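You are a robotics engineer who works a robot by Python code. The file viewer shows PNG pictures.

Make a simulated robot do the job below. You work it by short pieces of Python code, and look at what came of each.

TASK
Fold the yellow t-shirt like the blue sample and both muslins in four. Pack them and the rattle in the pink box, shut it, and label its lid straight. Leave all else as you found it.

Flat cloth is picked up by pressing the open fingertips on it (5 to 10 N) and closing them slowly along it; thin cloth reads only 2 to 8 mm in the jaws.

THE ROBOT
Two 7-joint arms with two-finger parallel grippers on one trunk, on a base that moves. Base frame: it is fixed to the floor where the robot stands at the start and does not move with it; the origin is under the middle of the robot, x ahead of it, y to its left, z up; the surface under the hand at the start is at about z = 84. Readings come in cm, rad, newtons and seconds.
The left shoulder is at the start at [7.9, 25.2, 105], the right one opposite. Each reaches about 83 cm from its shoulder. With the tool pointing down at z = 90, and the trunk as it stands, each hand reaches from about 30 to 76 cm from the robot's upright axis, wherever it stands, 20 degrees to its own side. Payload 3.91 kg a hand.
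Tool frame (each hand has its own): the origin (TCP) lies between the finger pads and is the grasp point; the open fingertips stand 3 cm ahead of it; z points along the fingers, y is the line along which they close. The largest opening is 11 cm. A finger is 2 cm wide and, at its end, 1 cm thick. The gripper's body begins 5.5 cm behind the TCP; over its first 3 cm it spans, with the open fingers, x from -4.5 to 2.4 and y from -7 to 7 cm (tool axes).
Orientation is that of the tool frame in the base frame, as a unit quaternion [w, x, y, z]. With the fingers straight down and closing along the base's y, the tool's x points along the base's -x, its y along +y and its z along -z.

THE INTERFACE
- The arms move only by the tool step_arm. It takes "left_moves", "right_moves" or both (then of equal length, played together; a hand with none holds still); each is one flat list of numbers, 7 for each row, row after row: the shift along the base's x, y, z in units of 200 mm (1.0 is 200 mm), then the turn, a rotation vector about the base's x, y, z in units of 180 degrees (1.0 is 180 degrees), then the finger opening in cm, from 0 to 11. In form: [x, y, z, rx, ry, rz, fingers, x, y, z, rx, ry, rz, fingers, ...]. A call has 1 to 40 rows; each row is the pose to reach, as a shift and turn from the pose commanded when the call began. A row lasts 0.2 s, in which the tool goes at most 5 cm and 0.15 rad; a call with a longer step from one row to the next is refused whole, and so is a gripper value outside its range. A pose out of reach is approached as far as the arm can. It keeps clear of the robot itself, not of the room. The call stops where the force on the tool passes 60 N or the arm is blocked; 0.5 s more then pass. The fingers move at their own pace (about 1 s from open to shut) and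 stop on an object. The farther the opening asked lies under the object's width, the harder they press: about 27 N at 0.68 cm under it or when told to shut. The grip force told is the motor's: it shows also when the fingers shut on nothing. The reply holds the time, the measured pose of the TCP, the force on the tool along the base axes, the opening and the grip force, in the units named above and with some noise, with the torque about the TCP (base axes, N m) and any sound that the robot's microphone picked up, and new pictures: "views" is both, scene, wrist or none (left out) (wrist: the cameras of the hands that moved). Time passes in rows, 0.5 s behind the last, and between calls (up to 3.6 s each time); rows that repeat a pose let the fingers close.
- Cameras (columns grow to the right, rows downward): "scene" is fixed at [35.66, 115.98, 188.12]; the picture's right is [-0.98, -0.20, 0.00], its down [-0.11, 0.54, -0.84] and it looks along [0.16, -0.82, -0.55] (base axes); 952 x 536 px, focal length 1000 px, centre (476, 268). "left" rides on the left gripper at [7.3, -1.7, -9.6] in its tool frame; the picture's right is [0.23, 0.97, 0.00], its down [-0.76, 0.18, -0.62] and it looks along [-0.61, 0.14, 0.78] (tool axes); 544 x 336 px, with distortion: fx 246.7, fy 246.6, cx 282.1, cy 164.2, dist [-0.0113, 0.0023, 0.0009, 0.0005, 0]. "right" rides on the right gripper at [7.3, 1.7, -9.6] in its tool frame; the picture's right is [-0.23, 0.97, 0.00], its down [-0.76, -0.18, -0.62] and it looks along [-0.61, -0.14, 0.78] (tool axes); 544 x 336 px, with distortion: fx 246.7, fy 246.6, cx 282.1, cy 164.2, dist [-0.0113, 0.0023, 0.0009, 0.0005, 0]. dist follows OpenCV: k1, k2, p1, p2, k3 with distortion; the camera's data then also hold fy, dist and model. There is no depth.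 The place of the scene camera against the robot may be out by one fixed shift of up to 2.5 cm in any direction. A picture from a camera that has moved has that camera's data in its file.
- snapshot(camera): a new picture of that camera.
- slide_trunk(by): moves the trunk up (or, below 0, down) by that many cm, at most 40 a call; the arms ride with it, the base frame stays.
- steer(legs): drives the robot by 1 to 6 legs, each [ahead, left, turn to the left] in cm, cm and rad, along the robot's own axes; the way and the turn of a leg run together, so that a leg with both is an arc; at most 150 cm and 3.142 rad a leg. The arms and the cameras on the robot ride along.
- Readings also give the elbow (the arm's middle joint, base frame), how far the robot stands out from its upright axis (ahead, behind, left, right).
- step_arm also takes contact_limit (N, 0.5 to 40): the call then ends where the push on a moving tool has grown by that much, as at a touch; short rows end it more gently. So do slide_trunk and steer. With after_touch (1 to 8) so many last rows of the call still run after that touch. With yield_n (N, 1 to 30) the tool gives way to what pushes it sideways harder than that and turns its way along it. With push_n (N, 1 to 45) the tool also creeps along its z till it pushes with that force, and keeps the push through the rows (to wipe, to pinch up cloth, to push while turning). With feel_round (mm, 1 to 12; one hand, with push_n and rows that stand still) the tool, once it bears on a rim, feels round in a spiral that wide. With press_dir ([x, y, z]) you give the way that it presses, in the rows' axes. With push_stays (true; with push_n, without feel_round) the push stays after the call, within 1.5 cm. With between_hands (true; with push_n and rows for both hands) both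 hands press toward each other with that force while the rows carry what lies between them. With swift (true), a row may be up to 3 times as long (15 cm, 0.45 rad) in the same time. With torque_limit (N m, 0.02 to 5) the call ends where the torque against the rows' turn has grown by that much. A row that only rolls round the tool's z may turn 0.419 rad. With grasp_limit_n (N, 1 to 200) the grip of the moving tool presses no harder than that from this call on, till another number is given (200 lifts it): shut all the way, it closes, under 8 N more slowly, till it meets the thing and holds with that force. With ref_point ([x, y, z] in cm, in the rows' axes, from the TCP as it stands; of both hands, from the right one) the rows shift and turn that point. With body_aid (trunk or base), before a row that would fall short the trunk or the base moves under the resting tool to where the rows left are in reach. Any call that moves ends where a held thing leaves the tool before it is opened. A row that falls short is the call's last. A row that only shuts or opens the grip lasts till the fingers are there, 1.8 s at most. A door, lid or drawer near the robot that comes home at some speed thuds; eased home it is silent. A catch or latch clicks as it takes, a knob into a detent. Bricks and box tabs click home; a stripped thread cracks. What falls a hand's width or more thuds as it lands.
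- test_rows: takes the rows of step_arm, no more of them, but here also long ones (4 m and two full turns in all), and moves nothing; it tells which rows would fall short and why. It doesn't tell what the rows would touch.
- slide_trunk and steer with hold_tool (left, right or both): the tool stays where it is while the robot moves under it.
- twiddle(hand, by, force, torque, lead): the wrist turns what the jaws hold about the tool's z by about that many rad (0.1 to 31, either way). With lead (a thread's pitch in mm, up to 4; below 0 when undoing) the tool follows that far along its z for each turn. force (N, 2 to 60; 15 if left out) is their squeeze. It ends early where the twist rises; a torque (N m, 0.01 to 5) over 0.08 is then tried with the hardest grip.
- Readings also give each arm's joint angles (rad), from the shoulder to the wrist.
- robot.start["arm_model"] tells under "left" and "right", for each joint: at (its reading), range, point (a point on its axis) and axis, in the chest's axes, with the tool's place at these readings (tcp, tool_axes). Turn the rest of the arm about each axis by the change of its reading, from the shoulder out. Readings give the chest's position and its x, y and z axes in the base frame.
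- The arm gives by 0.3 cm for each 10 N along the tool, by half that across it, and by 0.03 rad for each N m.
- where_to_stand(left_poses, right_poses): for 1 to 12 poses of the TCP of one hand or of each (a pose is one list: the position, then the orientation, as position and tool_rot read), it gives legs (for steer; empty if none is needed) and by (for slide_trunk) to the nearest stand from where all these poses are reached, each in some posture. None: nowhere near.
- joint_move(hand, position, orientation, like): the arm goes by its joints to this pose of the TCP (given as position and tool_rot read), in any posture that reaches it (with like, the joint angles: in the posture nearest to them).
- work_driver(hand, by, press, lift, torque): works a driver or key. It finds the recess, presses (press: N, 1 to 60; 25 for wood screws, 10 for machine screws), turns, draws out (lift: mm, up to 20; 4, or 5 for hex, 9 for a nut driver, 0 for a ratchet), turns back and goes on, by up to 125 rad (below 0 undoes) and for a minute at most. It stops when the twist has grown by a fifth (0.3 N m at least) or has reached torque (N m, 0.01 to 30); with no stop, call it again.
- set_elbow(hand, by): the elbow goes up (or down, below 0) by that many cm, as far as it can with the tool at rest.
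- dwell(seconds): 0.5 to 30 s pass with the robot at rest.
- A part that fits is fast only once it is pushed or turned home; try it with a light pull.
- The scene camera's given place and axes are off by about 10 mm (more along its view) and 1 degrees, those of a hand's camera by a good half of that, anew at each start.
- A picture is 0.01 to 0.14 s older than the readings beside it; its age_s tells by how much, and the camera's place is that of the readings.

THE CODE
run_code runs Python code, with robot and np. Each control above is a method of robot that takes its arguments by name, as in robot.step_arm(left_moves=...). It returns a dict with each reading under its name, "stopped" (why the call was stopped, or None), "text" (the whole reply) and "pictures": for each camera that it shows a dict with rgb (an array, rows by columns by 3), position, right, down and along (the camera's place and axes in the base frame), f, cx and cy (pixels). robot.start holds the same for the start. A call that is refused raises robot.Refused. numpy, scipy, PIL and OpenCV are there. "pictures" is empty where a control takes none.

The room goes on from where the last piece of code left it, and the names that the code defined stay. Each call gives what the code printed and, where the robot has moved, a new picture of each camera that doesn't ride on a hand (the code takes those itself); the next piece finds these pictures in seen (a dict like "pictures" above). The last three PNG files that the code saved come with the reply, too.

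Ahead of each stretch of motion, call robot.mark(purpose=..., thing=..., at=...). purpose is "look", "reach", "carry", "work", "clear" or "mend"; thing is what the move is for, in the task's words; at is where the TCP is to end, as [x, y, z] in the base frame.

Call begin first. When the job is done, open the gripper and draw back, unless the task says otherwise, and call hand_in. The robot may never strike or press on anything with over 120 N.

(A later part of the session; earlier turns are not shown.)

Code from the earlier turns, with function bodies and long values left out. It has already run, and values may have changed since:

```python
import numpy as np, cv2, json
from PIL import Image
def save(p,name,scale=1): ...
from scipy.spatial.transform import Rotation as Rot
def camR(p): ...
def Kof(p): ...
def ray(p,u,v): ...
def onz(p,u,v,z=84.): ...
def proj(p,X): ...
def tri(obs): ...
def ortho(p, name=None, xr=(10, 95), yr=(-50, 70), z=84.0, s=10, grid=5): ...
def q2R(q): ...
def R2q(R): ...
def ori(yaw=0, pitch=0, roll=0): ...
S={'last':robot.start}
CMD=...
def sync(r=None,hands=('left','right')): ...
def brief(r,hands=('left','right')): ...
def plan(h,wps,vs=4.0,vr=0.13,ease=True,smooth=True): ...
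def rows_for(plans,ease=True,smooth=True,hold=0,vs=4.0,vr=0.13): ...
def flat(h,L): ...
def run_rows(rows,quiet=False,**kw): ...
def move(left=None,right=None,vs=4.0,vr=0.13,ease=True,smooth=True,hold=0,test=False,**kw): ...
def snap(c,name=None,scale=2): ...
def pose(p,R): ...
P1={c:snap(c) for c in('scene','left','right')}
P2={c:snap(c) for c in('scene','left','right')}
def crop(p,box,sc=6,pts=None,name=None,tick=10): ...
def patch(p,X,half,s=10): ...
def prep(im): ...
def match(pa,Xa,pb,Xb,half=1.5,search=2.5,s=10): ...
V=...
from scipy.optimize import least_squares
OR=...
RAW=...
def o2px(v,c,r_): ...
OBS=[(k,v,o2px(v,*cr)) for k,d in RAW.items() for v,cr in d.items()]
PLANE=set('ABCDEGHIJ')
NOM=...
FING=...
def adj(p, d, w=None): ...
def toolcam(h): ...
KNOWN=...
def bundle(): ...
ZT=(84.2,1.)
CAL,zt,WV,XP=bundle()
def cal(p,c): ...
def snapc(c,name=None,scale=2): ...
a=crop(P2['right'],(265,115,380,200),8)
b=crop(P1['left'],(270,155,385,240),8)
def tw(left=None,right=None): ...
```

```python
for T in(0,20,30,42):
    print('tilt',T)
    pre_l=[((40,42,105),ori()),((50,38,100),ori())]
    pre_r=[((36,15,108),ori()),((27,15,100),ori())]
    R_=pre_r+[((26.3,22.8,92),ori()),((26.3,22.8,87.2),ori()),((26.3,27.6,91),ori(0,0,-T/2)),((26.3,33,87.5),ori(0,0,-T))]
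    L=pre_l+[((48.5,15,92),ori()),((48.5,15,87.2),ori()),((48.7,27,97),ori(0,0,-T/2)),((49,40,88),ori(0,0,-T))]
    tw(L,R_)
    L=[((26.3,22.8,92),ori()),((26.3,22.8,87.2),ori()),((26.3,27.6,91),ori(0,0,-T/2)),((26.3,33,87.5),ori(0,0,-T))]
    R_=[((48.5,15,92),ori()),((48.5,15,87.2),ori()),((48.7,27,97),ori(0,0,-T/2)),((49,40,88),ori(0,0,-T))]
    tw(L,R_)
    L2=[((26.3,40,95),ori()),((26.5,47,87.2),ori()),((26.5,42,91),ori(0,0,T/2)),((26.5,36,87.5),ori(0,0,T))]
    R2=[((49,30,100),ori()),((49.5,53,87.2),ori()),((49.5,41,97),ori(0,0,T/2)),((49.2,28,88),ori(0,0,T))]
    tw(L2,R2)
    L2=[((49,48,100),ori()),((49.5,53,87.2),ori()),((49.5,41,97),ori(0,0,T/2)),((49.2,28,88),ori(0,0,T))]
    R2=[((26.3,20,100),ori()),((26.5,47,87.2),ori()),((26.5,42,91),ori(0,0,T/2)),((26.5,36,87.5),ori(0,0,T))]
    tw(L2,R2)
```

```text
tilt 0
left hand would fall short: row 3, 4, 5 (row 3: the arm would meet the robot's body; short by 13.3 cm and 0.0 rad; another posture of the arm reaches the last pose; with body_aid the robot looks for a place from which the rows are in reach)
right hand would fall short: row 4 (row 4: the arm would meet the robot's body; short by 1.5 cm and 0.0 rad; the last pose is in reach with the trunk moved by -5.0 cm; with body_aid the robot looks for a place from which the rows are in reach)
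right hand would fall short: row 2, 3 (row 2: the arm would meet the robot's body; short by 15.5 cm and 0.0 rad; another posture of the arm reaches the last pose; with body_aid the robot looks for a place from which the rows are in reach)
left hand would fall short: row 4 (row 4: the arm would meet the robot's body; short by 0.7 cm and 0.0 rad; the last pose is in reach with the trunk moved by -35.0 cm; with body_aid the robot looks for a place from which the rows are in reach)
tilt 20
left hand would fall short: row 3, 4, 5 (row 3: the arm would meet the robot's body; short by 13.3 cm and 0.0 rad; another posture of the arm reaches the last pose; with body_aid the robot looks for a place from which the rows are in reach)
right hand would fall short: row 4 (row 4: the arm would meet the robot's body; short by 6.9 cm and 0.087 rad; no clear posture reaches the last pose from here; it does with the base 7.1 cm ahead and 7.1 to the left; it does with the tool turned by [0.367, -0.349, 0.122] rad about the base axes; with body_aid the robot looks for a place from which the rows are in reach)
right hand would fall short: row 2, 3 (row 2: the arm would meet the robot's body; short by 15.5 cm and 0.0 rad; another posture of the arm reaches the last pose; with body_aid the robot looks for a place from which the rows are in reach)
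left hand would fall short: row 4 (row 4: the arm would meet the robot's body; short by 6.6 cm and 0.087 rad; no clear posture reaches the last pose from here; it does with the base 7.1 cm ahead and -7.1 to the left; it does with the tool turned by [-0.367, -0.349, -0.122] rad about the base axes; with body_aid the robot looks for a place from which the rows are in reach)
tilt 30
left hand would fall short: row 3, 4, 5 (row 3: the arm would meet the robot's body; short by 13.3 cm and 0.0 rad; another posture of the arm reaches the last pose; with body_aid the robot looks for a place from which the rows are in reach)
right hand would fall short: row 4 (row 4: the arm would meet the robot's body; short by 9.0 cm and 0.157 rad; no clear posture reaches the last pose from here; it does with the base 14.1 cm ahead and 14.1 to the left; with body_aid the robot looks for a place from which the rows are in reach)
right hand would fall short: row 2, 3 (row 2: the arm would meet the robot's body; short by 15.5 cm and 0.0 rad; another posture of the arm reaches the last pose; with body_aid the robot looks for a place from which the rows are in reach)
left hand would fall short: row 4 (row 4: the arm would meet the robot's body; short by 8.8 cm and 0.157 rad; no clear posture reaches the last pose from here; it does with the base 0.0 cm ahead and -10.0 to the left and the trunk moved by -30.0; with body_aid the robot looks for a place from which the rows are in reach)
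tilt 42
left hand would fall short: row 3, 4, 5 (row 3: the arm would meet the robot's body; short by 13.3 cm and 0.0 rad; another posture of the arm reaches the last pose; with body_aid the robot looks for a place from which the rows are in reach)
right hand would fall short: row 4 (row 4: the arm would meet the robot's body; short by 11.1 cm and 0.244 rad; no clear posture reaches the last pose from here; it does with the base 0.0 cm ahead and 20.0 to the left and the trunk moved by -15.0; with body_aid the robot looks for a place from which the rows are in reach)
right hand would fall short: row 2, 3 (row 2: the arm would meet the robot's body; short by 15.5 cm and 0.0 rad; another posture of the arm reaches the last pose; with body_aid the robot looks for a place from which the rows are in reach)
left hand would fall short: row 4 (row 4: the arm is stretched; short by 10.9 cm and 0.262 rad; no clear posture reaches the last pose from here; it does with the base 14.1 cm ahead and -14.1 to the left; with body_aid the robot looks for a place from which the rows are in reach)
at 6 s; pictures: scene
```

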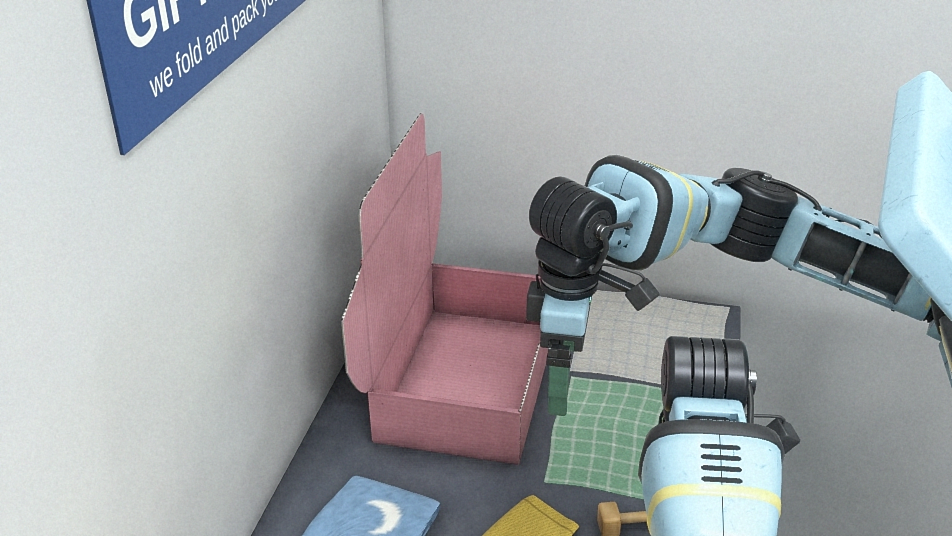

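```python
def chest_of(stand):
    x,y,hd,z=stand
    pit=np.interp(z,[93,106.11,119.19,126.4],np.radians([44.3,32.96,21.66,15.4]));cx=np.interp(z,[93,106.11,119.19,126.4],[9.3,6.36,3.39,1.7])
    Rz=Rot.from_euler('z',hd,degrees=True)
    return np.array([x,y,0])+Rz.apply([cx,0,z]),Rz*Rot.from_euler('y',pit)
def chest_now():
    r=S['last'];return np.array(r['chest position']),Rot.from_matrix(np.array(r['chest axes']).T)
def vtest(stand,left=None,right=None,show=True):
    pv,Rv=chest_of(stand);pn,Rn=chest_now();Q=Rn*Rv.inv()
    a={}
    for h,L in(('left',left),('right',right)):
        if L: a[h+'_moves']=flat(h,[(pn+Q.apply(np.array(w[0],float)-pv),Q*w[1],w[2] if len(w)>2 else 3) for w in L])
    r=robot.test_rows(**a);t=r['text']
    import re
    t=' | '.join(re.sub(r'; (another|no clear|the last pose|with body_aid|it does).*','',l) for l in t.split('\n'))
    if show: print(stand,t)
    return t
def shirt_paths(T,pn=0,pf=0):
    L=[((26.3,22.8,97),ori(0,pn)),((26.3,22.8,87.2),ori(0,pn)),((26.3,27.6,91),ori(0,pn,-T/2)),((26.3,33,87.5),ori(0,pn,-T))]
    R_=[((48.5,15,97),ori(0,pf)),((48.5,15,87.2),ori(0,pf)),((48.7,27,97),ori(0,pf,-T/2)),((49,40,88),ori(0,pf,-T))]
    L+=[((26.3,42,95),ori(0,pn)),((26.5,47,87.2),ori(0,pn)),((26.5,42,91),ori(0,pn,T/2)),((26.5,36,87.5),ori(0,pn,T))]
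    R_+=[((49,47,95),ori(0,pf)),((49.5,53,87.2),ori(0,pf)),((49.5,41,97),ori(0,pf,T/2)),((49.2,28,88),ori(0,pf,T))]
    return L,R_
for T,pn in((30,0),(30,15),(30,25),(40,15)):
  print('T',T,'pn',pn)
  for st in[(-11,33.2,0,119.2),(-5,33,0,119.2),(-8,15,25,119.2),(-4,12,30,119.2),(-2,8,40,119.2),(-6,22,20,119.2)]:
    vtest(st,*shirt_paths(T,pn))
```

```text
T 30 pn 0
(-11, 33.2, 0, 119.2) right hand would fall short: row 4, 5, 6, 7 (row 4: the arm would meet the robot's body; short by 8.8 cm and 0.157 rad
(-5, 33, 0, 119.2) right hand would fall short: row 4, 5, 6, 7 (row 4: the arm would meet the robot's body; short by 4.3 cm and 0.07 rad
(-8, 15, 25, 119.2) right hand would fall short: row 4, 5, 6, 7 (row 4: the arm is stretched; short by 6.3 cm and 0.105 rad
(-4, 12, 30, 119.2) right hand would fall short: row 4, 5, 6, 7 (row 4: the arm is stretched; short by 4.1 cm and 0.07 rad
(-2, 8, 40, 119.2) right hand would fall short: row 4, 5, 6, 7 (row 4: the arm is stretched; short by 2.2 cm and 0.035 rad
(-6, 22, 20, 119.2) right hand would fall short: row 4, 5, 6, 7 (row 4: the arm would meet the robot's body; short by 2.1 cm and 0.035 rad
T 30 pn 15
(-11, 33.2, 0, 119.2) right hand would fall short: row 4, 5, 6, 7 (row 4: the arm would meet the robot's body; short by 8.8 cm and 0.157 rad
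(-5, 33, 0, 119.2) right hand would fall short: row 4, 5, 6, 7 (row 4: the arm would meet the robot's body; short by 4.3 cm and 0.07 rad
(-8, 15, 25, 119.2) right hand would fall short: row 4, 5, 6, 7 (row 4: the arm is stretched; short by 6.3 cm and 0.105 rad
(-4, 12, 30, 119.2) right hand would fall short: row 4, 5, 6, 7 (row 4: the arm is stretched; short by 4.1 cm and 0.07 rad
(-2, 8, 40, 119.2) right hand would fall short: row 4, 5, 6, 7 (row 4: the arm is stretched; short by 2.2 cm and 0.035 rad
(-6, 22, 20, 119.2) right hand would fall short: row 4, 5, 6, 7 (row 4: the arm would meet the robot's body; short by 2.1 cm and 0.035 rad
T 30 pn 25
(-11, 33.2, 0, 119.2) right hand would fall short: row 4, 5, 6, 7 (row 4: the arm would meet the robot's body; short by 8.8 cm and 0.157 rad
(-5, 33, 0, 119.2) left hand would fall short: row 5, 6 (row 5: joint 4 at its end (1 is at the shoulder); short by 2.1 cm and 0.087 rad | right hand would fall short: row 4, 5, 6, 7 (row 4: the arm would meet the robot's body; short by 4.3 cm and 0.07 rad
(-8, 15, 25, 119.2) right hand would fall short: row 4, 5, 6, 7 (row 4: the arm is stretched; short by 6.3 cm and 0.105 rad
(-4, 12, 30, 119.2) right hand would fall short: row 4, 5, 6, 7 (row 4: the arm is stretched; short by 4.1 cm and 0.07 rad
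(-2, 8, 40, 119.2) right hand would fall short: row 4, 5, 6, 7 (row 4: the arm is stretched; short by 2.2 cm and 0.035 rad
(-6, 22, 20, 119.2) right hand would fall short: row 4, 5, 6, 7 (row 4: the arm would meet the robot's body; short by 2.1 cm and 0.035 rad
T 40 pn 15
(-11, 33.2, 0, 119.2) right hand would fall short: row 4, 5, 6, 7 (row 4: the arm would meet the robot's body; short by 10.6 cm and 0.227 rad
(-5, 33, 0, 119.2) right hand would fall short: row 4, 5, 6, 7 (row 4: the arm would meet the robot's body; short by 6.4 cm and 0.14 rad
(-8, 15, 25, 119.2) right hand would fall short: row 4, 5, 6, 7 (row 4: the arm is stretched; short by 8.3 cm and 0.175 rad
(-4, 12, 30, 119.2) right hand would fall short: row 4, 5, 6, 7 (row 4: the arm would meet the robot's body; short by 6.2 cm and 0.14 rad
(-2, 8, 40, 119.2) right hand would fall short: row 4, 5, 6, 7 (row 4: the arm is stretched; short by 4.4 cm and 0.087 rad
(-6, 22, 20, 119.2) right hand would fall short: row 4, 5, 6, 7 (row 4: the arm would meet the robot's body; short by 4.3 cm and 0.087 rad
at 6 s; pictures: scene
```

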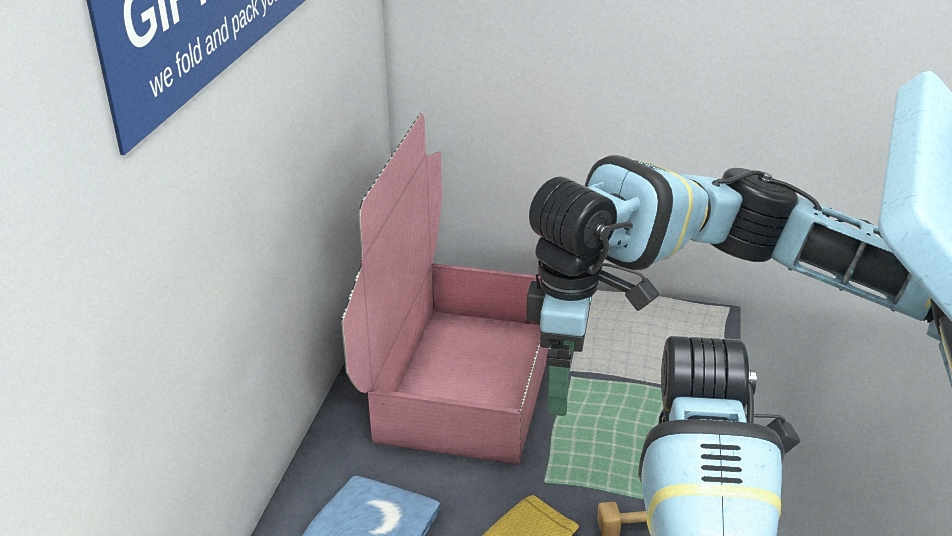

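```python
def flapR(T,pn=0,pf=0):
    N=[((26.3,22.8,97),ori(0,pn)),((26.3,22.8,87.2),ori(0,pn)),((26.3,27.6,91),ori(0,pn,-T/2)),((26.3,33,87.5),ori(0,pn,-T))]
    F=[((48.5,15,97),ori(0,pf)),((48.5,15,87.2),ori(0,pf)),((48.7,27,97),ori(0,pf,-T/2)),((49,39,88),ori(0,pf,-T))]
    return N,F
def flapL(T,pn=0,pf=0):
    N=[((26.5,47,97),ori(0,pn)),((26.5,47,87.2),ori(0,pn)),((26.5,42,91),ori(0,pn,T/2)),((26.5,36,87.5),ori(0,pn,T))]
    F=[((49.5,53,97),ori(0,pf)),((49.5,53,87.2),ori(0,pf)),((49.5,41,97),ori(0,pf,T/2)),((49.2,29,88),ori(0,pf,T))]
    return N,F
import time
t0=time.time()
for T,pf in((30,0),(30,15),(40,15)):
  print('T',T,'pf',pf)
  for st in[(-11,33.2,0,119.2),(-11,33.2,0,110),(-5,34,0,119.2),(-5,34,0,110),(-1,34,0,119.2),(-1,34,0,110)]:
    N,F=flapR(T,0,pf);a=vtest(st,N,F,False)
    N,F=flapL(T,0,pf);b=vtest(st,F,N,False)
    print(st,'\n   R:',a,'\n   L:',b)
print(time.time()-t0)
```

```text
T 30 pf 0
(-11, 33.2, 0, 119.2) 
   R: right hand would fall short: row 4 (row 4: the arm would meet the robot's body; short by 8.0 cm and 0.14 rad 
   L: left hand would fall short: row 4 (row 4: the arm would meet the robot's body; short by 7.2 cm and 0.122 rad
(-11, 33.2, 0, 110) 
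   R: right hand would fall short: row 4 (row 4: the arm would meet the robot's body; short by 6.3 cm and 0.122 rad 
   L: left hand would fall short: row 4 (row 4: the arm would meet the robot's body; short by 5.0 cm and 0.087 rad
(-5, 34, 0, 119.2) 
   R: right hand would fall short: row 4 (row 4: the arm would meet the robot's body; short by 2.7 cm and 0.052 rad 
   L: left hand would fall short: row 4 (row 4: the arm would meet the robot's body; short by 2.7 cm and 0.052 rad
(-5, 34, 0, 110) 
   R: right hand would fall short: row 4 (row 4: the arm would meet the robot's body; short by 1.9 cm and 0.035 rad 
   L: left hand would fall short: row 4 (row 4: the arm would meet the robot's body; short by 1.9 cm and 0.035 rad
(-1, 34, 0, 119.2) 
   R: right hand would fall short: row 4 (row 4: the arm would meet the robot's body; short by 0.6 cm and 0.017 rad 
   L: left hand would fall short: row 4 (row 4: the arm would meet the robot's body; short by 0.6 cm and 0.017 rad
(-1, 34, 0, 110) 
   R: every row is in reach 
   L: right hand would fall short: row 1 (row 1: the arm would meet the robot's body; short by 0.6 cm and 0.0 rad
T 30 pf 15
(-11, 33.2, 0, 119.2) 
   R: right hand would fall short: row 4 (row 4: the arm would meet the robot's body; short by 3.8 cm and 0.07 rad 
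   L: left hand would fall short: row 4 (row 4: the arm would meet the robot's body; short by 2.6 cm and 0.052 rad
(-11, 33.2, 0, 110) 
   R: right hand would fall short: row 4 (row 4: the arm would meet the robot's body; short by 2.6 cm and 0.052 rad 
   L: left hand would fall short: row 4 (row 4: the arm would meet the robot's body; short by 1.1 cm and 0.017 rad
(-5, 34, 0, 119.2) 
   R: every row is in reach 
   L: every row is in reach
(-5, 34, 0, 110) 
   R: every row is in reach 
   L: every row is in reach
(-1, 34, 0, 119.2) 
   R: every row is in reach 
   L: every row is in reach
(-1, 34, 0, 110) 
   R: every row is in reach 
   L: right hand would fall short: row 1 (row 1: the arm would meet the robot's body; short by 0.6 cm and 0.0 rad
T 40 pf 15
(-11, 33.2, 0, 119.2) 
   R: right hand would fall short: row 4 (row 4: the arm would meet the robot's body; short by 6.0 cm and 0.14 rad 
   L: left hand would fall short: row 4 (row 4: the arm would meet the robot's body; short by 4.9 cm and 0.122 rad
(-11, 33.2, 0, 110) 
   R: right hand would fall short: row 4 (row 4: the arm would meet the robot's body; short by 4.7 cm and 0.105 rad 
   L: left hand would fall short: row 4 (row 4: the arm would meet the robot's body; short by 3.8 cm and 0.087 rad
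(-5, 34, 0, 119.2) 
   R: right hand would fall short: row 4 (row 4: the arm would meet the robot's body; short by 2.5 cm and 0.052 rad 
   L: left hand would fall short: row 4 (row 4: the arm would meet the robot's body; short by 2.4 cm and 0.052 rad
(-5, 34, 0, 110) 
   R: right hand would fall short: row 4 (row 4: the arm would meet the robot's body; short by 1.8 cm and 0.035 rad 
   L: left hand would fall short: row 4 (row 4: the arm would meet the robot's body; short by 1.9 cm and 0.052 rad
(-1, 34, 0, 119.2) 
   R: right hand would fall short: row 4 (row 4: the arm would meet the robot's body; short by 0.9 cm and 0.017 rad 
   L: left hand would fall short: row 4 (row 4: the arm would meet the robot's body; short by 0.9 cm and 0.017 rad
(-1, 34, 0, 110) 
   R: right hand would fall short: row 4 (row 4: the arm would meet the robot's body; short by 1.2 cm and 0.035 rad 
   L: left hand would fall short: row 4 (row 4: the arm would meet the robot's body; short by 1.0 cm and 0.017 rad | right hand would fall short: row 1 (row 1: the arm would meet the robot's body; short by 0.6 cm and 0.0 rad
9.878516674041748
at 6 s; pictures: scene
```

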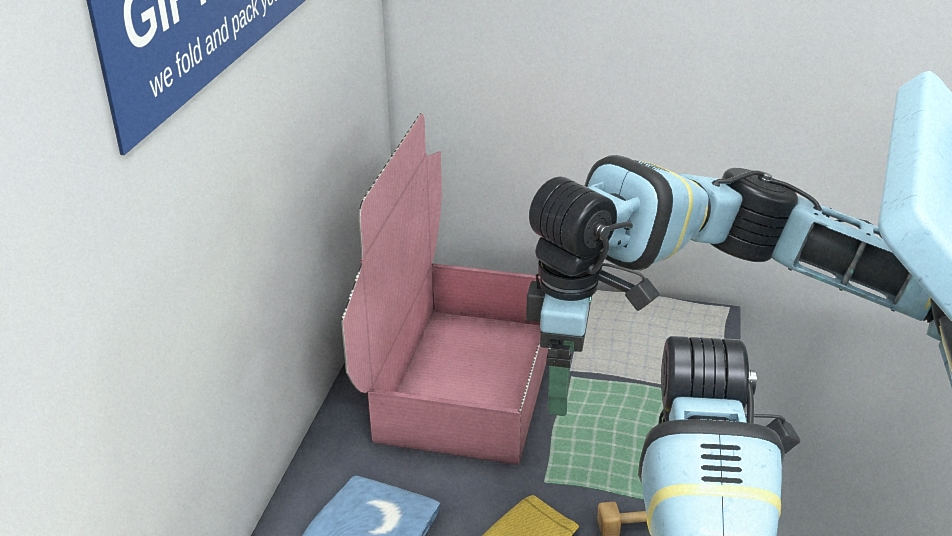

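```python
ZTAB=84.0
def tip(p,R,g=None): return (np.array(p,float)-3*R.apply([0,0,1]),R,g)
def arc(p0,p1,h,n,oris,g=0):
    out=[]
    for i in range(1,n+1):
        a=np.pi*i/n;f=(1-np.cos(a))/2
        p=np.array(p0,float)*(1-f)+np.array(p1,float)*f;p[2]+=h*np.sin(a)
        out.append(tip(p,oris(i/n),g))
    return out
def flapR2(T,Tn):
    N=[tip((26.3,25,92),ori(),3),tip((26.3,25,84.2),ori(),3)]+arc((26.3,25,84.2),(26.3,30,85),2,4,lambda f:ori(0,0,-Tn*f))+[tip((26.3,35,87),ori(0,0,-Tn),3)]
    F=[tip((50,16.5,92),ori(-34),3),tip((50,16.5,84.2),ori(-34),3)]+arc((50,16.5,84.2),(50.4,36.5,85),8,4,lambda f:ori(-34+68*f,15*np.sin(np.pi*f),-T*f))+[tip((48,41,87),ori(34,0,-T),3)]
    return N,F
for T in(25,35):
  for st in[(-11,33.2,0,119.2),(-8,34,0,119.2),(-6,34,0,119.2),(-4,34,0,119.2)]:
    vtest(st,*flapR2(T,35))
# last fold, one hand, collar to hem
for st in[(-11,33.2,0,119.2),(-8,34,0,119.2),(-6,34,0,119.2),(-4,34,0,119.2)]:
    H=[tip((56,34,92),ori(-90),3),tip((56,34,84.5),ori(-90),3)]+arc((56,34,84.5),(28,34.7,86),11,4,lambda f:ori(-90,0,35*f))
    print(H[-1][1].apply([0,0,1]))
    H=[tip((56,34,92),ori(-90),3),tip((56,34,84.5),ori(-90),3)]+arc((56,34,84.5),(28,34.7,86),11,4,lambda f:ori(-90,0,35*f))
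    vtest(st,H,[((35,5,105),ori())]*6)
```

```text
(-11, 33.2, 0, 119.2) right hand would fall short: row 6, 7 (row 6: the arm would meet the robot's body; short by 1.5 cm and 0.07 rad
(-8, 34, 0, 119.2) right hand would fall short: row 7 (row 7: the arm would meet the robot's body; short by 2.1 cm and 0.0 rad
(-6, 34, 0, 119.2) every row is in reach
(-4, 34, 0, 119.2) every row is in reach
(-11, 33.2, 0, 119.2) right hand would fall short: row 6, 7 (row 6: the arm would meet the robot's body; short by 3.6 cm and 0.175 rad
(-8, 34, 0, 119.2) right hand would fall short: row 7 (row 7: the arm would meet the robot's body; short by 5.5 cm and 0.0 rad
(-6, 34, 0, 119.2) right hand would fall short: row 7 (row 7: the arm would meet the robot's body; short by 2.7 cm and 0.0 rad
(-4, 34, 0, 119.2) right hand would fall short: row 7 (row 7: the arm would meet the robot's body; short by 1.5 cm and 0.0 rad
[ 5.73576436e-01  5.55111512e-17 -8.19152044e-01]
(-11, 33.2, 0, 119.2) left hand would fall short: row 1, 2, 3, 4, 5 (row 1: joint 7 at its end (1 is at the shoulder); short by 12.8 cm and 0.663 rad
[ 5.73576436e-01  5.55111512e-17 -8.19152044e-01]
(-8, 34, 0, 119.2) left hand would fall short: row 1, 2, 3, 4 (row 1: joint 7 at its end (1 is at the shoulder); short by 11.0 cm and 0.628 rad
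[ 5.73576436e-01  5.55111512e-17 -8.19152044e-01]
(-6, 34, 0, 119.2) left hand would fall short: row 1, 2, 3, 4 (row 1: joint 7 at its end (1 is at the shoulder); short by 9.9 cm and 0.593 rad
[ 5.73576436e-01  5.55111512e-17 -8.19152044e-01]
(-4, 34, 0, 119.2) left hand would fall short: row 1, 2, 3, 4 (row 1: joint 7 at its end (1 is at the shoulder); short by 8.9 cm and 0.541 rad
at 6 s; pictures: scene
```

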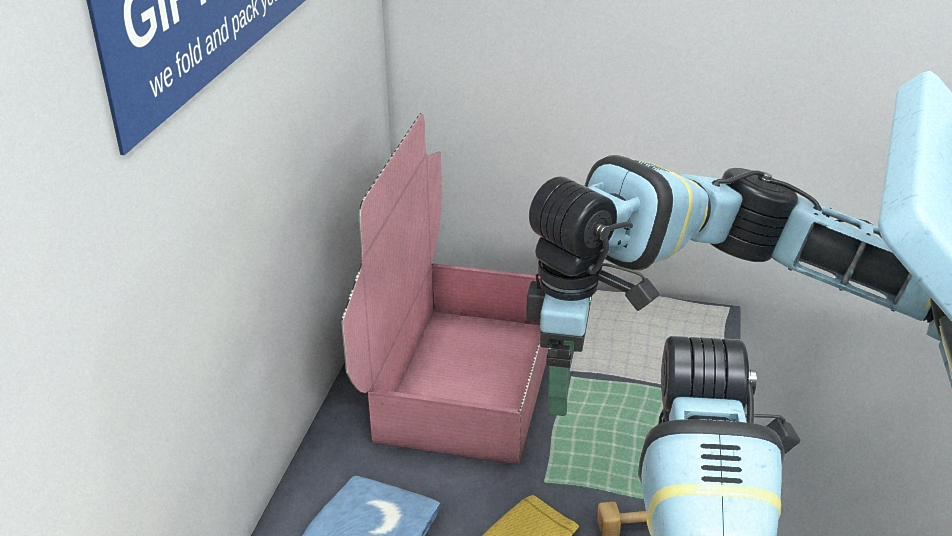

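```python
robot.mark(purpose="reach",thing="yellow t-shirt",at=[26.4,23.7,87.2])
r=robot.steer(legs=[[6,0.8,0]]);brief(r);print(r['robot x, y, heading']);sync(r)
L=[tip((29,27,97),ori(),5),tip((26.4,23.7,88.5),ori(),3.3)]
R_=[tip((50.5,17,99),ori(-24),6),tip((49.7,15.9,88.5),ori(-34),4)]
t=move(L,R_,test=True)
if 'every row' in t['text']:
    r=move(L,R_)
    pl=snapc('left','l.png');pr=snapc('right','r.png')
    a=ortho(pl,None,xr=(18,42),yr=(10,36),z=84.15,s=25);b=ortho(pr,None,xr=(38,62),yr=(4,30),z=84.15,s=25)
    Image.fromarray(np.hstack([a,b])).save('o1.png')
```

```text
t 7.2 stopped: None
  left p [37.27, 40.93, 111.66] z [ 0.   -0.01 -1.  ] y [ 0.01  1.   -0.01] F [-0.4, -0.3, 0.2] w 11.0 gf 0.0 elb [31.89, 69.49, 120.1]
  right p [51.78, 22.81, 116.6] z [ 0.01 -0.   -1.  ] y [ 0.  1. -0.] F [-0.1, -0.2, 0.2] w 11.0 gf 0.1 elb [31.49, 1.59, 125.79]
[-5.28, 34.45, -0.004]
9 rows: every row is in reach
t 9.4 stopped: None
  left p [26.51, 23.69, 91.47] z [ 0. -0. -1.] y [-0.  1. -0.] F [0.1, -0.2, 0.2] w 3.3 gf 0.0 elb [32.71, 53.7, 114.31]
  right p [49.8, 15.93, 91.46] z [-0. -0. -1.] y [ 0.56  0.83 -0.  ] F [-0.1, 0.1, 0.2] w 4.0 gf 0.0 elb [29.0, -6.5, 114.1]
  > left joints allow a turn about the tool's z of: [1.745, -4.363]
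  > right joints allow a turn about the tool's z of: [4.712, -1.222]
at 9 s; pictures: scene, l.png, r.png, o1.png
```

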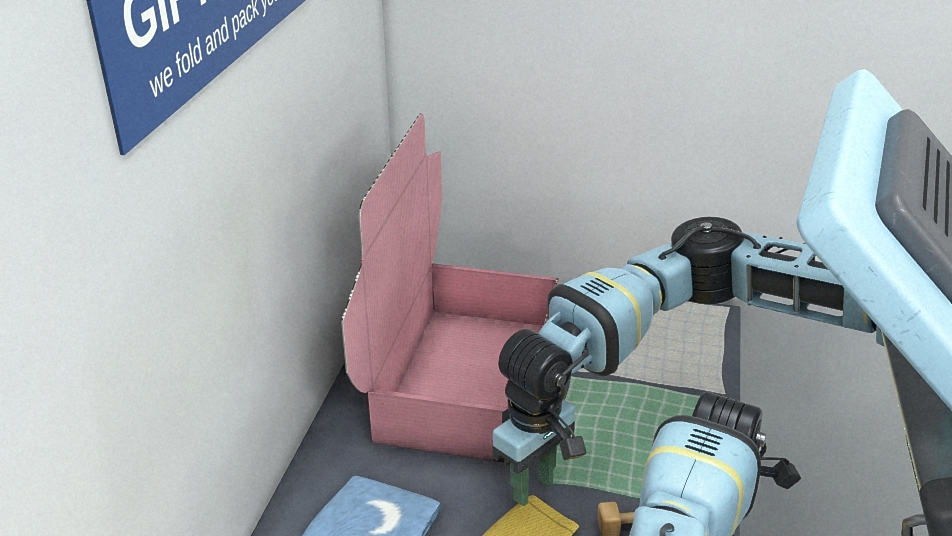

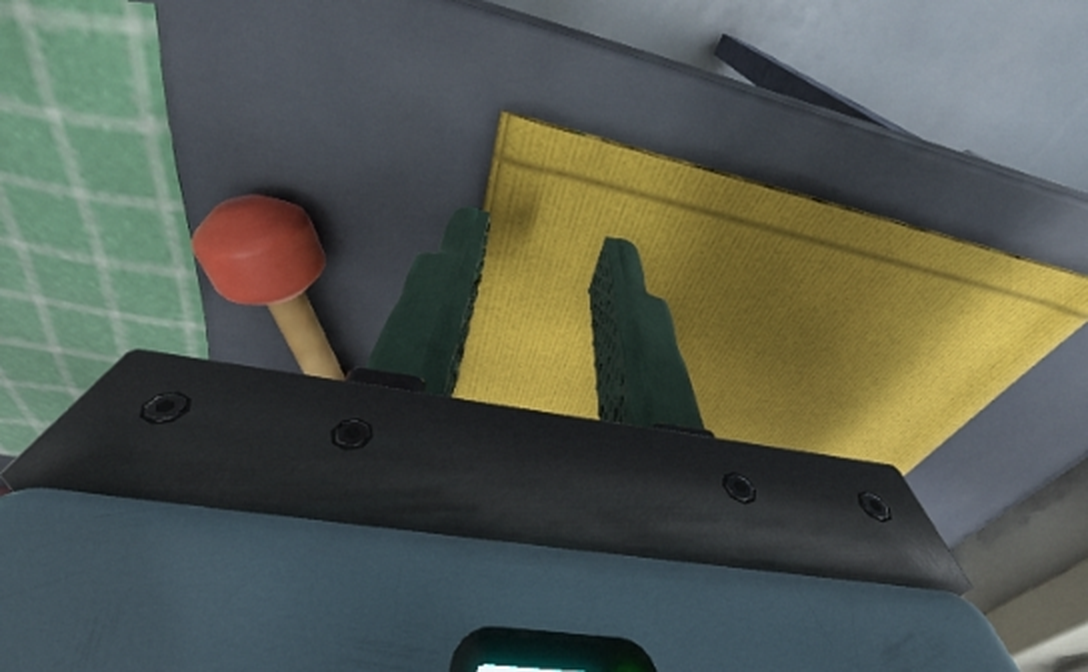

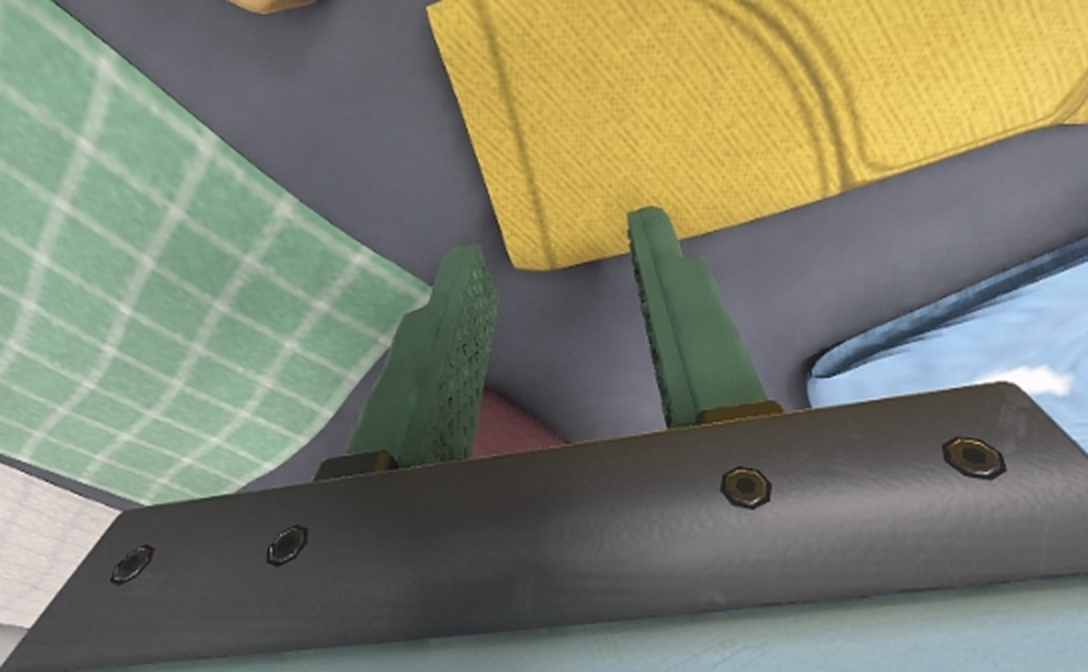

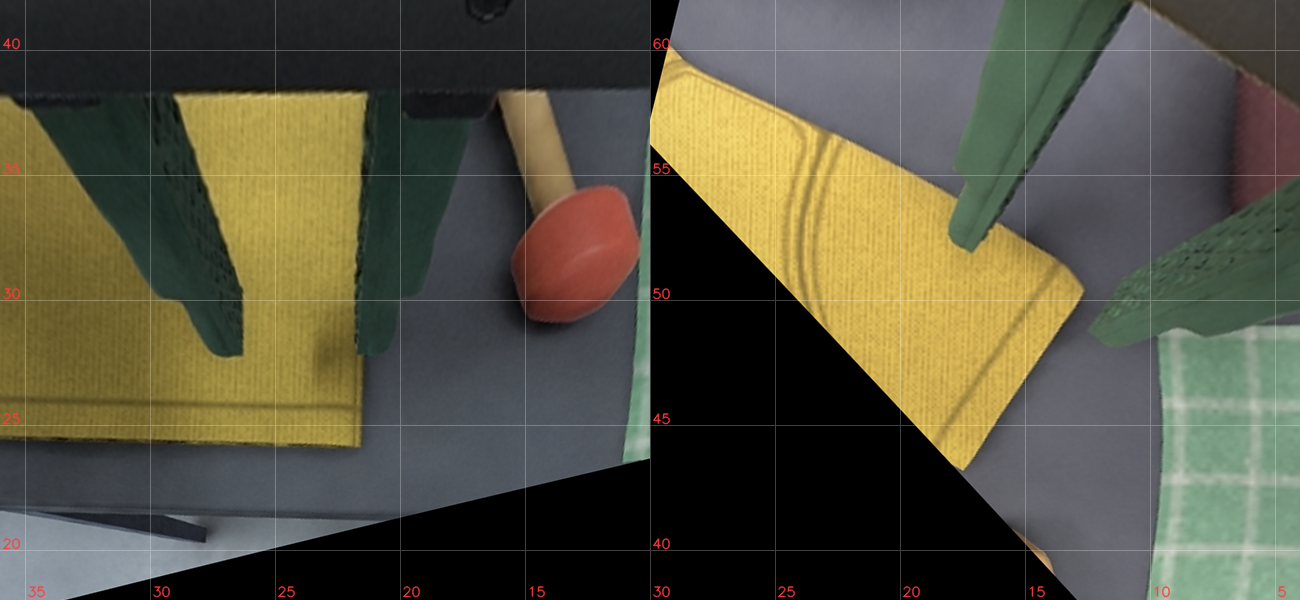

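```python
def tipof(h,r=None):
    r=r or S['last'];R=q2R(r[h+'_tool_rot']);return np.array(r[h+'_position'])+3*R.apply([0,0,1])
def press(hands,force=7,n=6):
    rows={h:[(CMD[h]['p'],CMD[h]['R'],CMD[h]['g'])]*n for h in hands}
    r=run_rows(rows,quiet=True,push_n=force);brief(r,hands);sync(r,hands);return r
def pinch(shift,force=7,step=0.4,wait=5):
    # shift: {hand: +1/-1/0} move along tool y by that many half-openings while closing
    rows={};n=max(int(np.floor(CMD[h]['g']/step+1e-6)) for h in shift)
    for h,s in shift.items():
        c=CMD[h];y=c['R'].apply([0,1,0]);y[2]=0;g0=c['g'];m=min(n,int(np.floor(g0/step+1e-6)))
        L=[(c['p'],c['R'],g0)]*(wait+n-m)
        for i in range(1,m+1):
            g=g0*(1-i/m);L.append((c['p']+s*y*(g0-max(g,0.4))/2,c['R'],g))
        rows[h]=L+[L[-1]]*2
    r=run_rows(rows,quiet=True,push_n=force);brief(r,list(shift));sync(r,list(shift));return r
r=move([tip((25.6,23.85,84.8),ori(),3.3)],[tip((49.9,16.1,84.8),ori(-34),4)],vs=2)
robot.mark(purpose="work",thing="yellow t-shirt",at=[25.6,25.3,87.1])
r=pinch({'left':1,'right':1})
print(tipof('left'),tipof('right'))
pl=snapc('left','l.png');pr=snapc('right','r.png')
```

```text
t 10.5 stopped: None
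  left p [25.77, 23.86, 87.76] z [ 0. -0. -1.] y [-0.  1. -0.] F [-0.1, -0.2, 0.3] w 3.3 gf 0.1 elb [32.3, 53.6, 112.18]
  right p [50.0, 16.19, 87.78] z [-0. -0. -1.] y [ 0.56  0.83 -0.  ] F [-0.4, 0.3, 0.1] w 4.0 gf 0.1 elb [29.21, -5.72, 112.7]
  > left joints allow a turn about the tool's z of: [1.745, -4.538]
  > right joints allow a turn about the tool's z of: [4.712, -1.222]
t 14.4 stopped: None
  left p [25.63, 25.21, 87.37] z [ 0.  0. -1.] y [-0.  1.  0.] F [-0.3, -1.6, 7.3] w 0.38 gf 26.9 elb [32.51, 54.69, 112.09]
  right p [50.96, 17.61, 87.46] z [ 0.01  0.   -1.  ] y [0.56 0.83 0.  ] F [-0.6, -0.7, 5.8] w 0.35 gf 27.0 elb [29.93, -4.19, 112.39]
  > left joints allow a turn about the tool's z of: [1.745, -4.538]
  > right joints allow a turn about the tool's z of: [4.712, -1.222]
[25.63598796 25.21601196 84.370012  ] [50.97895671 17.61048545 84.46005993]
at 14 s; pictures: scene, l.png, r.png
```

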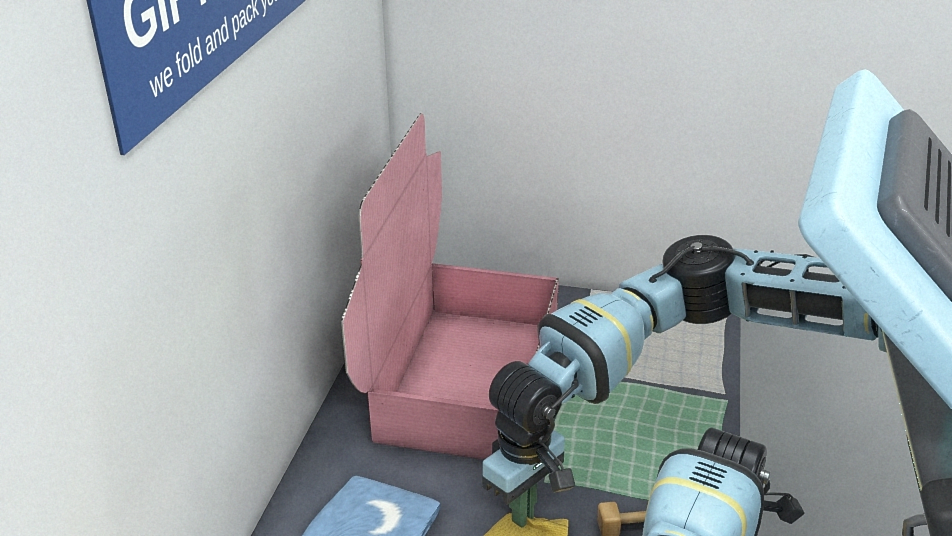

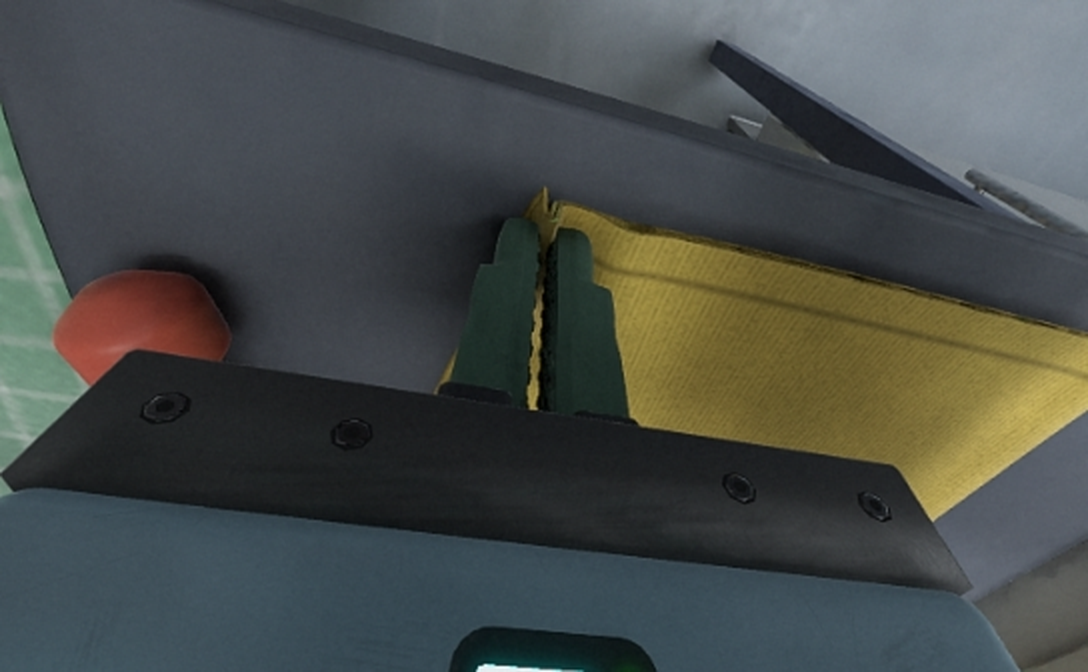

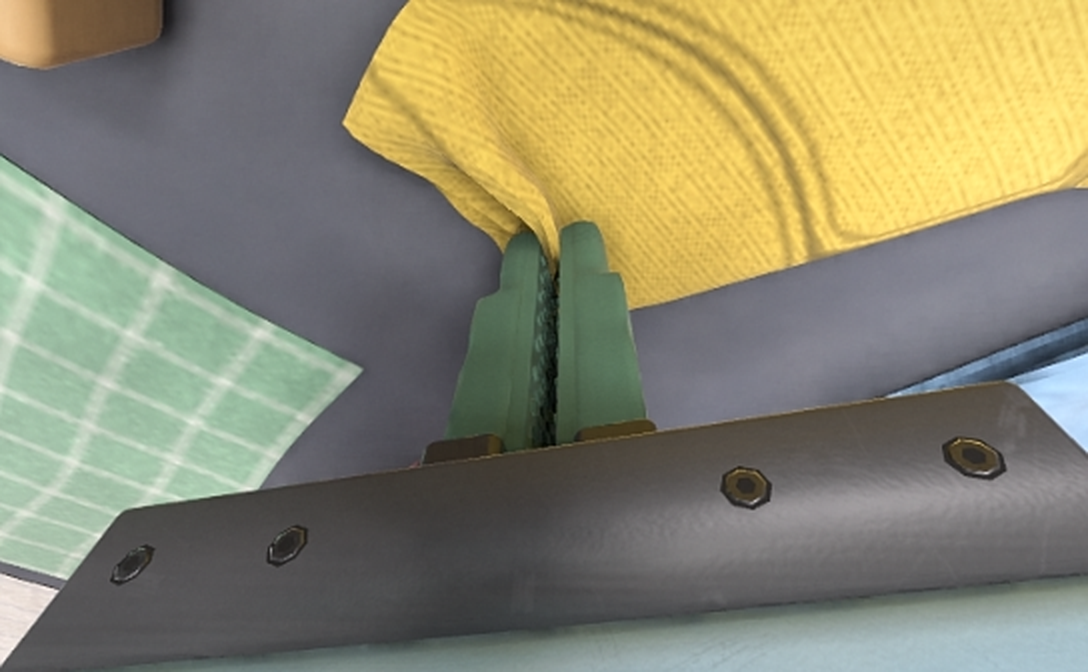

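```python
robot.mark(purpose="work",thing="yellow t-shirt",at=[51,37,88])
CMD['left']['g']=0;CMD['right']['g']=0
a0=tipof('left');b0=tipof('right')
N=arc(a0,(25.7,30.0,85.3),1.9,10,lambda f:ori(0,0,-35*f))
F=arc(b0,(51.5,35.8,85.5),7.6,10,lambda f:ori(-34+68*f,15*np.sin(np.pi*f),-30*f))
t=move(N,F,vs=2.0,test=True)
if 'every row' in t['text']:
    r=move(N,F,vs=2.0)
    print(tipof('left'),tipof('right'))
    pl=snapc('left','l.png');pr=snapc('right','r.png')
    a=ortho(pl,None,xr=(20,64),yr=(15,50),z=84.5,s=18);b=ortho(pr,None,xr=(20,64),yr=(15,50),z=84.5,s=18)
    Image.fromarray(np.hstack([a,b])).save('o1.png')
```

```text
15 rows: every row is in reach
t 17.9 stopped: None
  left p [25.76, 31.78, 87.79] z [-0.   -0.58 -0.82] y [ 0.01  0.82 -0.58] F [0.8, 0.2, 7.1] w 0.35 gf 27.0 elb [28.52, 73.19, 107.4]
  right p [50.72, 37.05, 87.88] z [ 0.28 -0.42 -0.86] y [-0.48  0.72 -0.5 ] F [-0.6, -0.5, 2.1] w 0.35 gf 27.0 elb [31.31, 19.2, 113.7]
  > left joints allow a turn about the tool's z of: [2.793, -5.236]
  > right joints allow a turn about the tool's z of: [5.76, -0.524]
[25.74882831 30.04751251 85.34084458] [51.54886362 35.79342797 85.28500254]
at 18 s; pictures: scene, l.png, r.png, o1.png
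```

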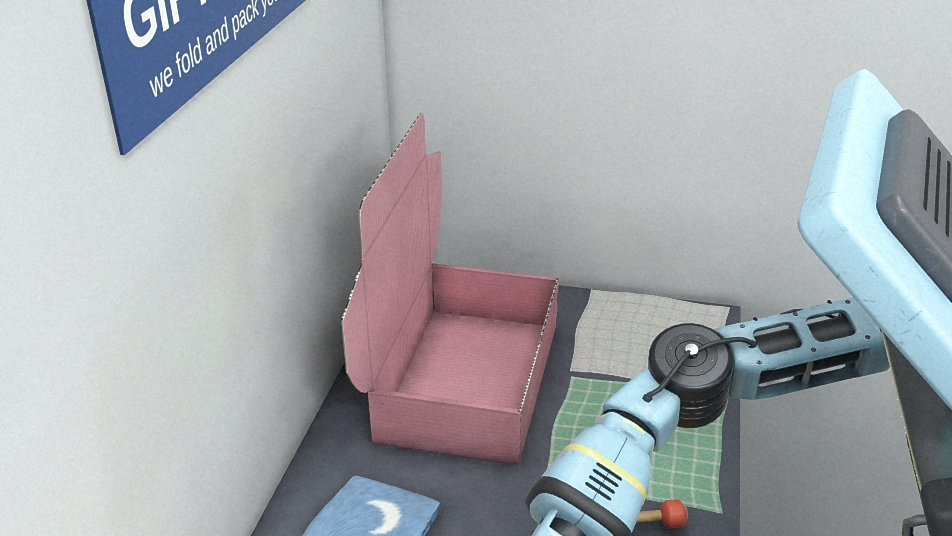

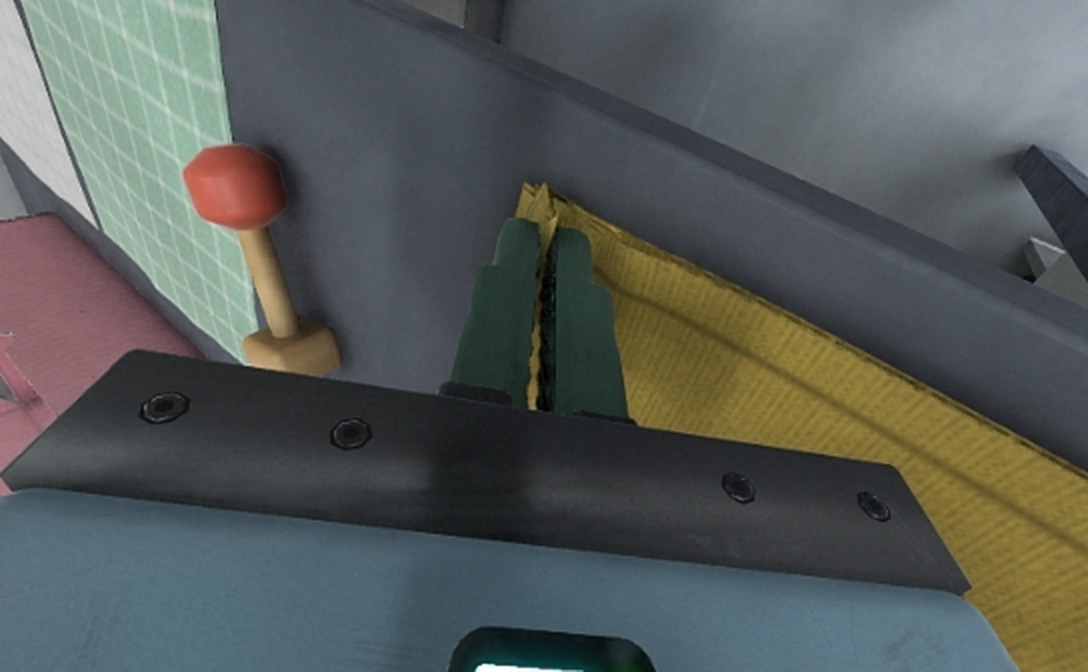

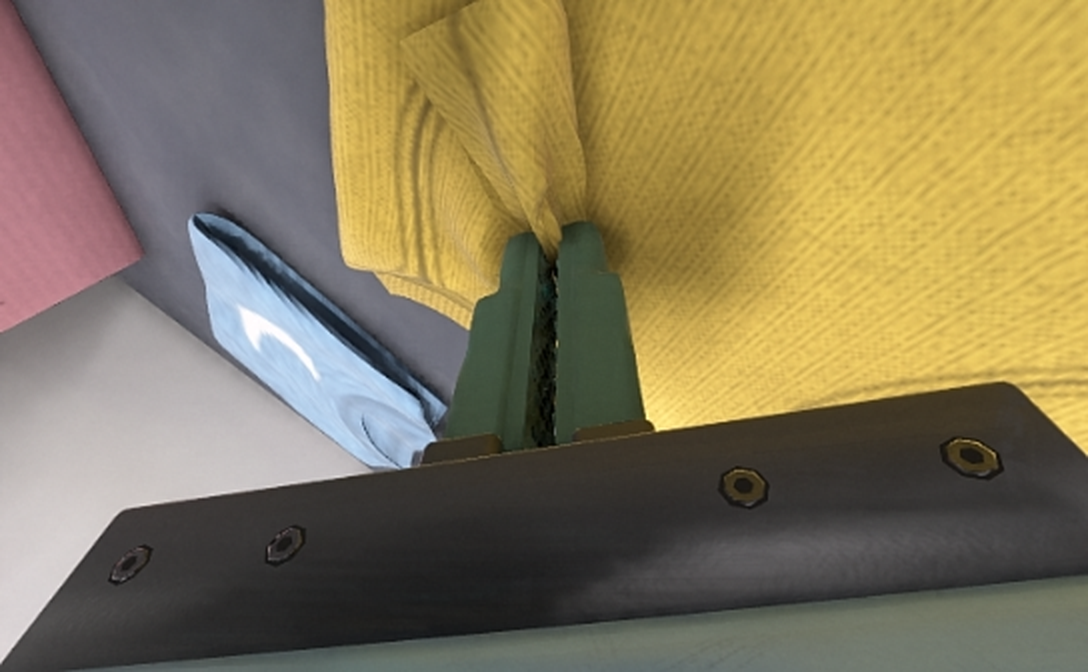

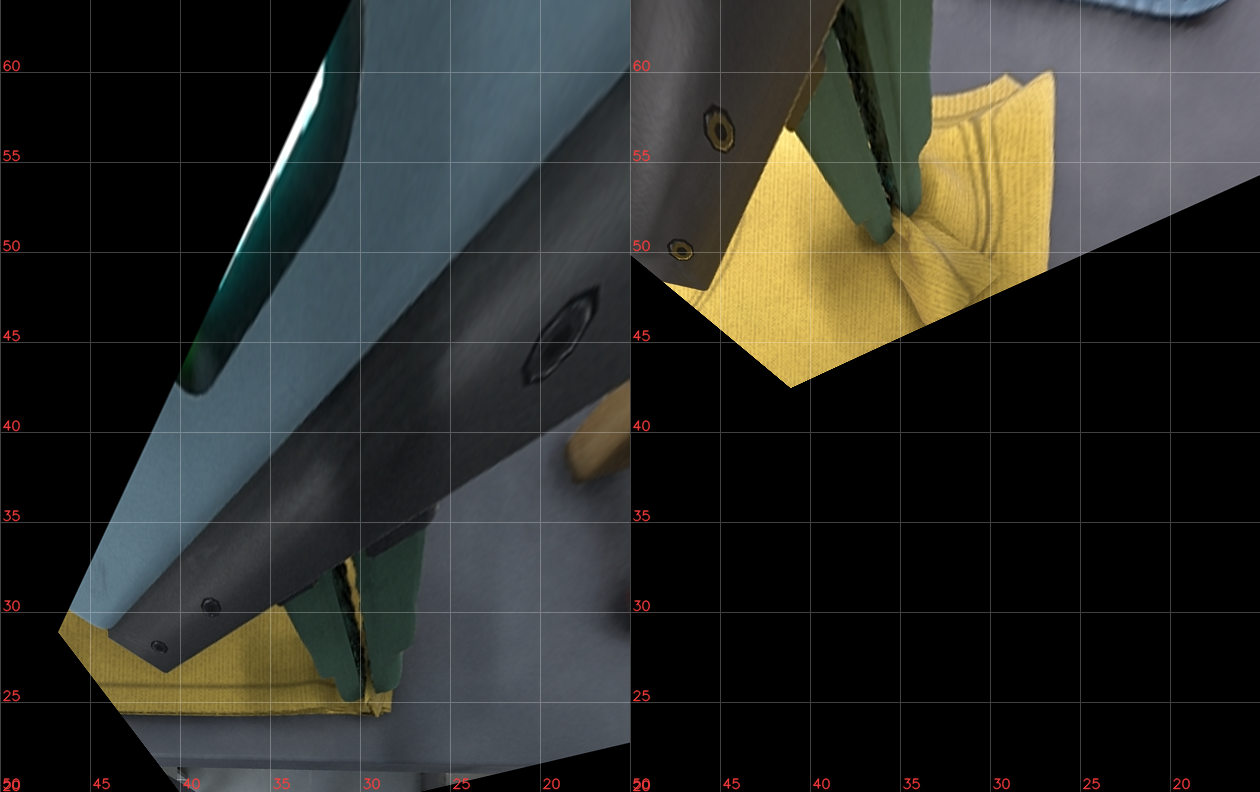

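```python
robot.mark(purpose="clear",thing="yellow t-shirt",at=[27,36,98])
RL=CMD['left']['R'];RR=CMD['right']['R']
rows={'left':[tip((25.7,30.3,85.7),RL,1.4),tip((25.7,30.8,86.0),ori(0,0,-29),2.0),tip((25.7,31.8,85.9),ori(0,0,-22),2.0),tip((25.7,33.2,85.7),ori(0,0,-15),2.0),tip((25.7,34.6,85.7),ori(0,0,-8),2.0),tip((25.7,35.6,86.5),ori(0,0,-4),2.0)],
 'right':[tip((51.35,36.1,85.7),RR,1.4),tip((51.0,36.6,85.9),ori(34,0,-24),2.0),tip((50.4,37.5,85.8),ori(32,0,-17),2.0),tip((49.6,38.7,85.7),ori(30,0,-10),2.0),tip((48.8,40,85.7),ori(28,0,-4),2.0),tip((48.2,41,86.5),ori(24,0,0),2.0)]}
rows['left']+=[tip((25.7,36,89.5),ori(),3),tip((25.7,36,93.5),ori(),4),tip((25.7,36,96),ori(),5)]
rows['right']+=[tip((48,40.5,89.5),ori(17),3),tip((48,39,93.5),ori(10),4),tip((48,37.5,96),ori(4),5)]
t=robot.test_rows(left_moves=flat('left',rows['left']),right_moves=flat('right',rows['right']));print(t['text'])
if 'every row' in t['text']:
    r=run_rows(rows)
    pl=snapc('left','l.png');pr=snapc('right','r.png')
    a=ortho(pl,None,xr=(20,64),yr=(18,58),z=84.6,s=18);b=ortho(pr,None,xr=(20,64),yr=(18,58),z=84.6,s=18)
    Image.fromarray(np.hstack([a,b])).save('o1.png')
```

```text
every row is in reach
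t 20.2 stopped: None
  left p [25.73, 36.09, 98.72] z [ 0. -0. -1.] y [0. 1. 0.] F [-0.1, -0.2, 0.0] w 5.05 gf 0.1 elb [32.82, 66.1, 119.6]
  right p [48.06, 37.48, 98.69] z [-0.01  0.   -1.  ] y [-0.06  1.    0.  ] F [0.2, 0.2, 0.2] w 5.03 gf 0.1 elb [33.21, 10.5, 117.49]
  > left joints allow a turn about the tool's z of: [1.745, -4.189]
  > right joints allow a turn about the tool's z of: [5.061, -0.873]
at 20 s; pictures: scene, l.png, r.png, o1.png
```

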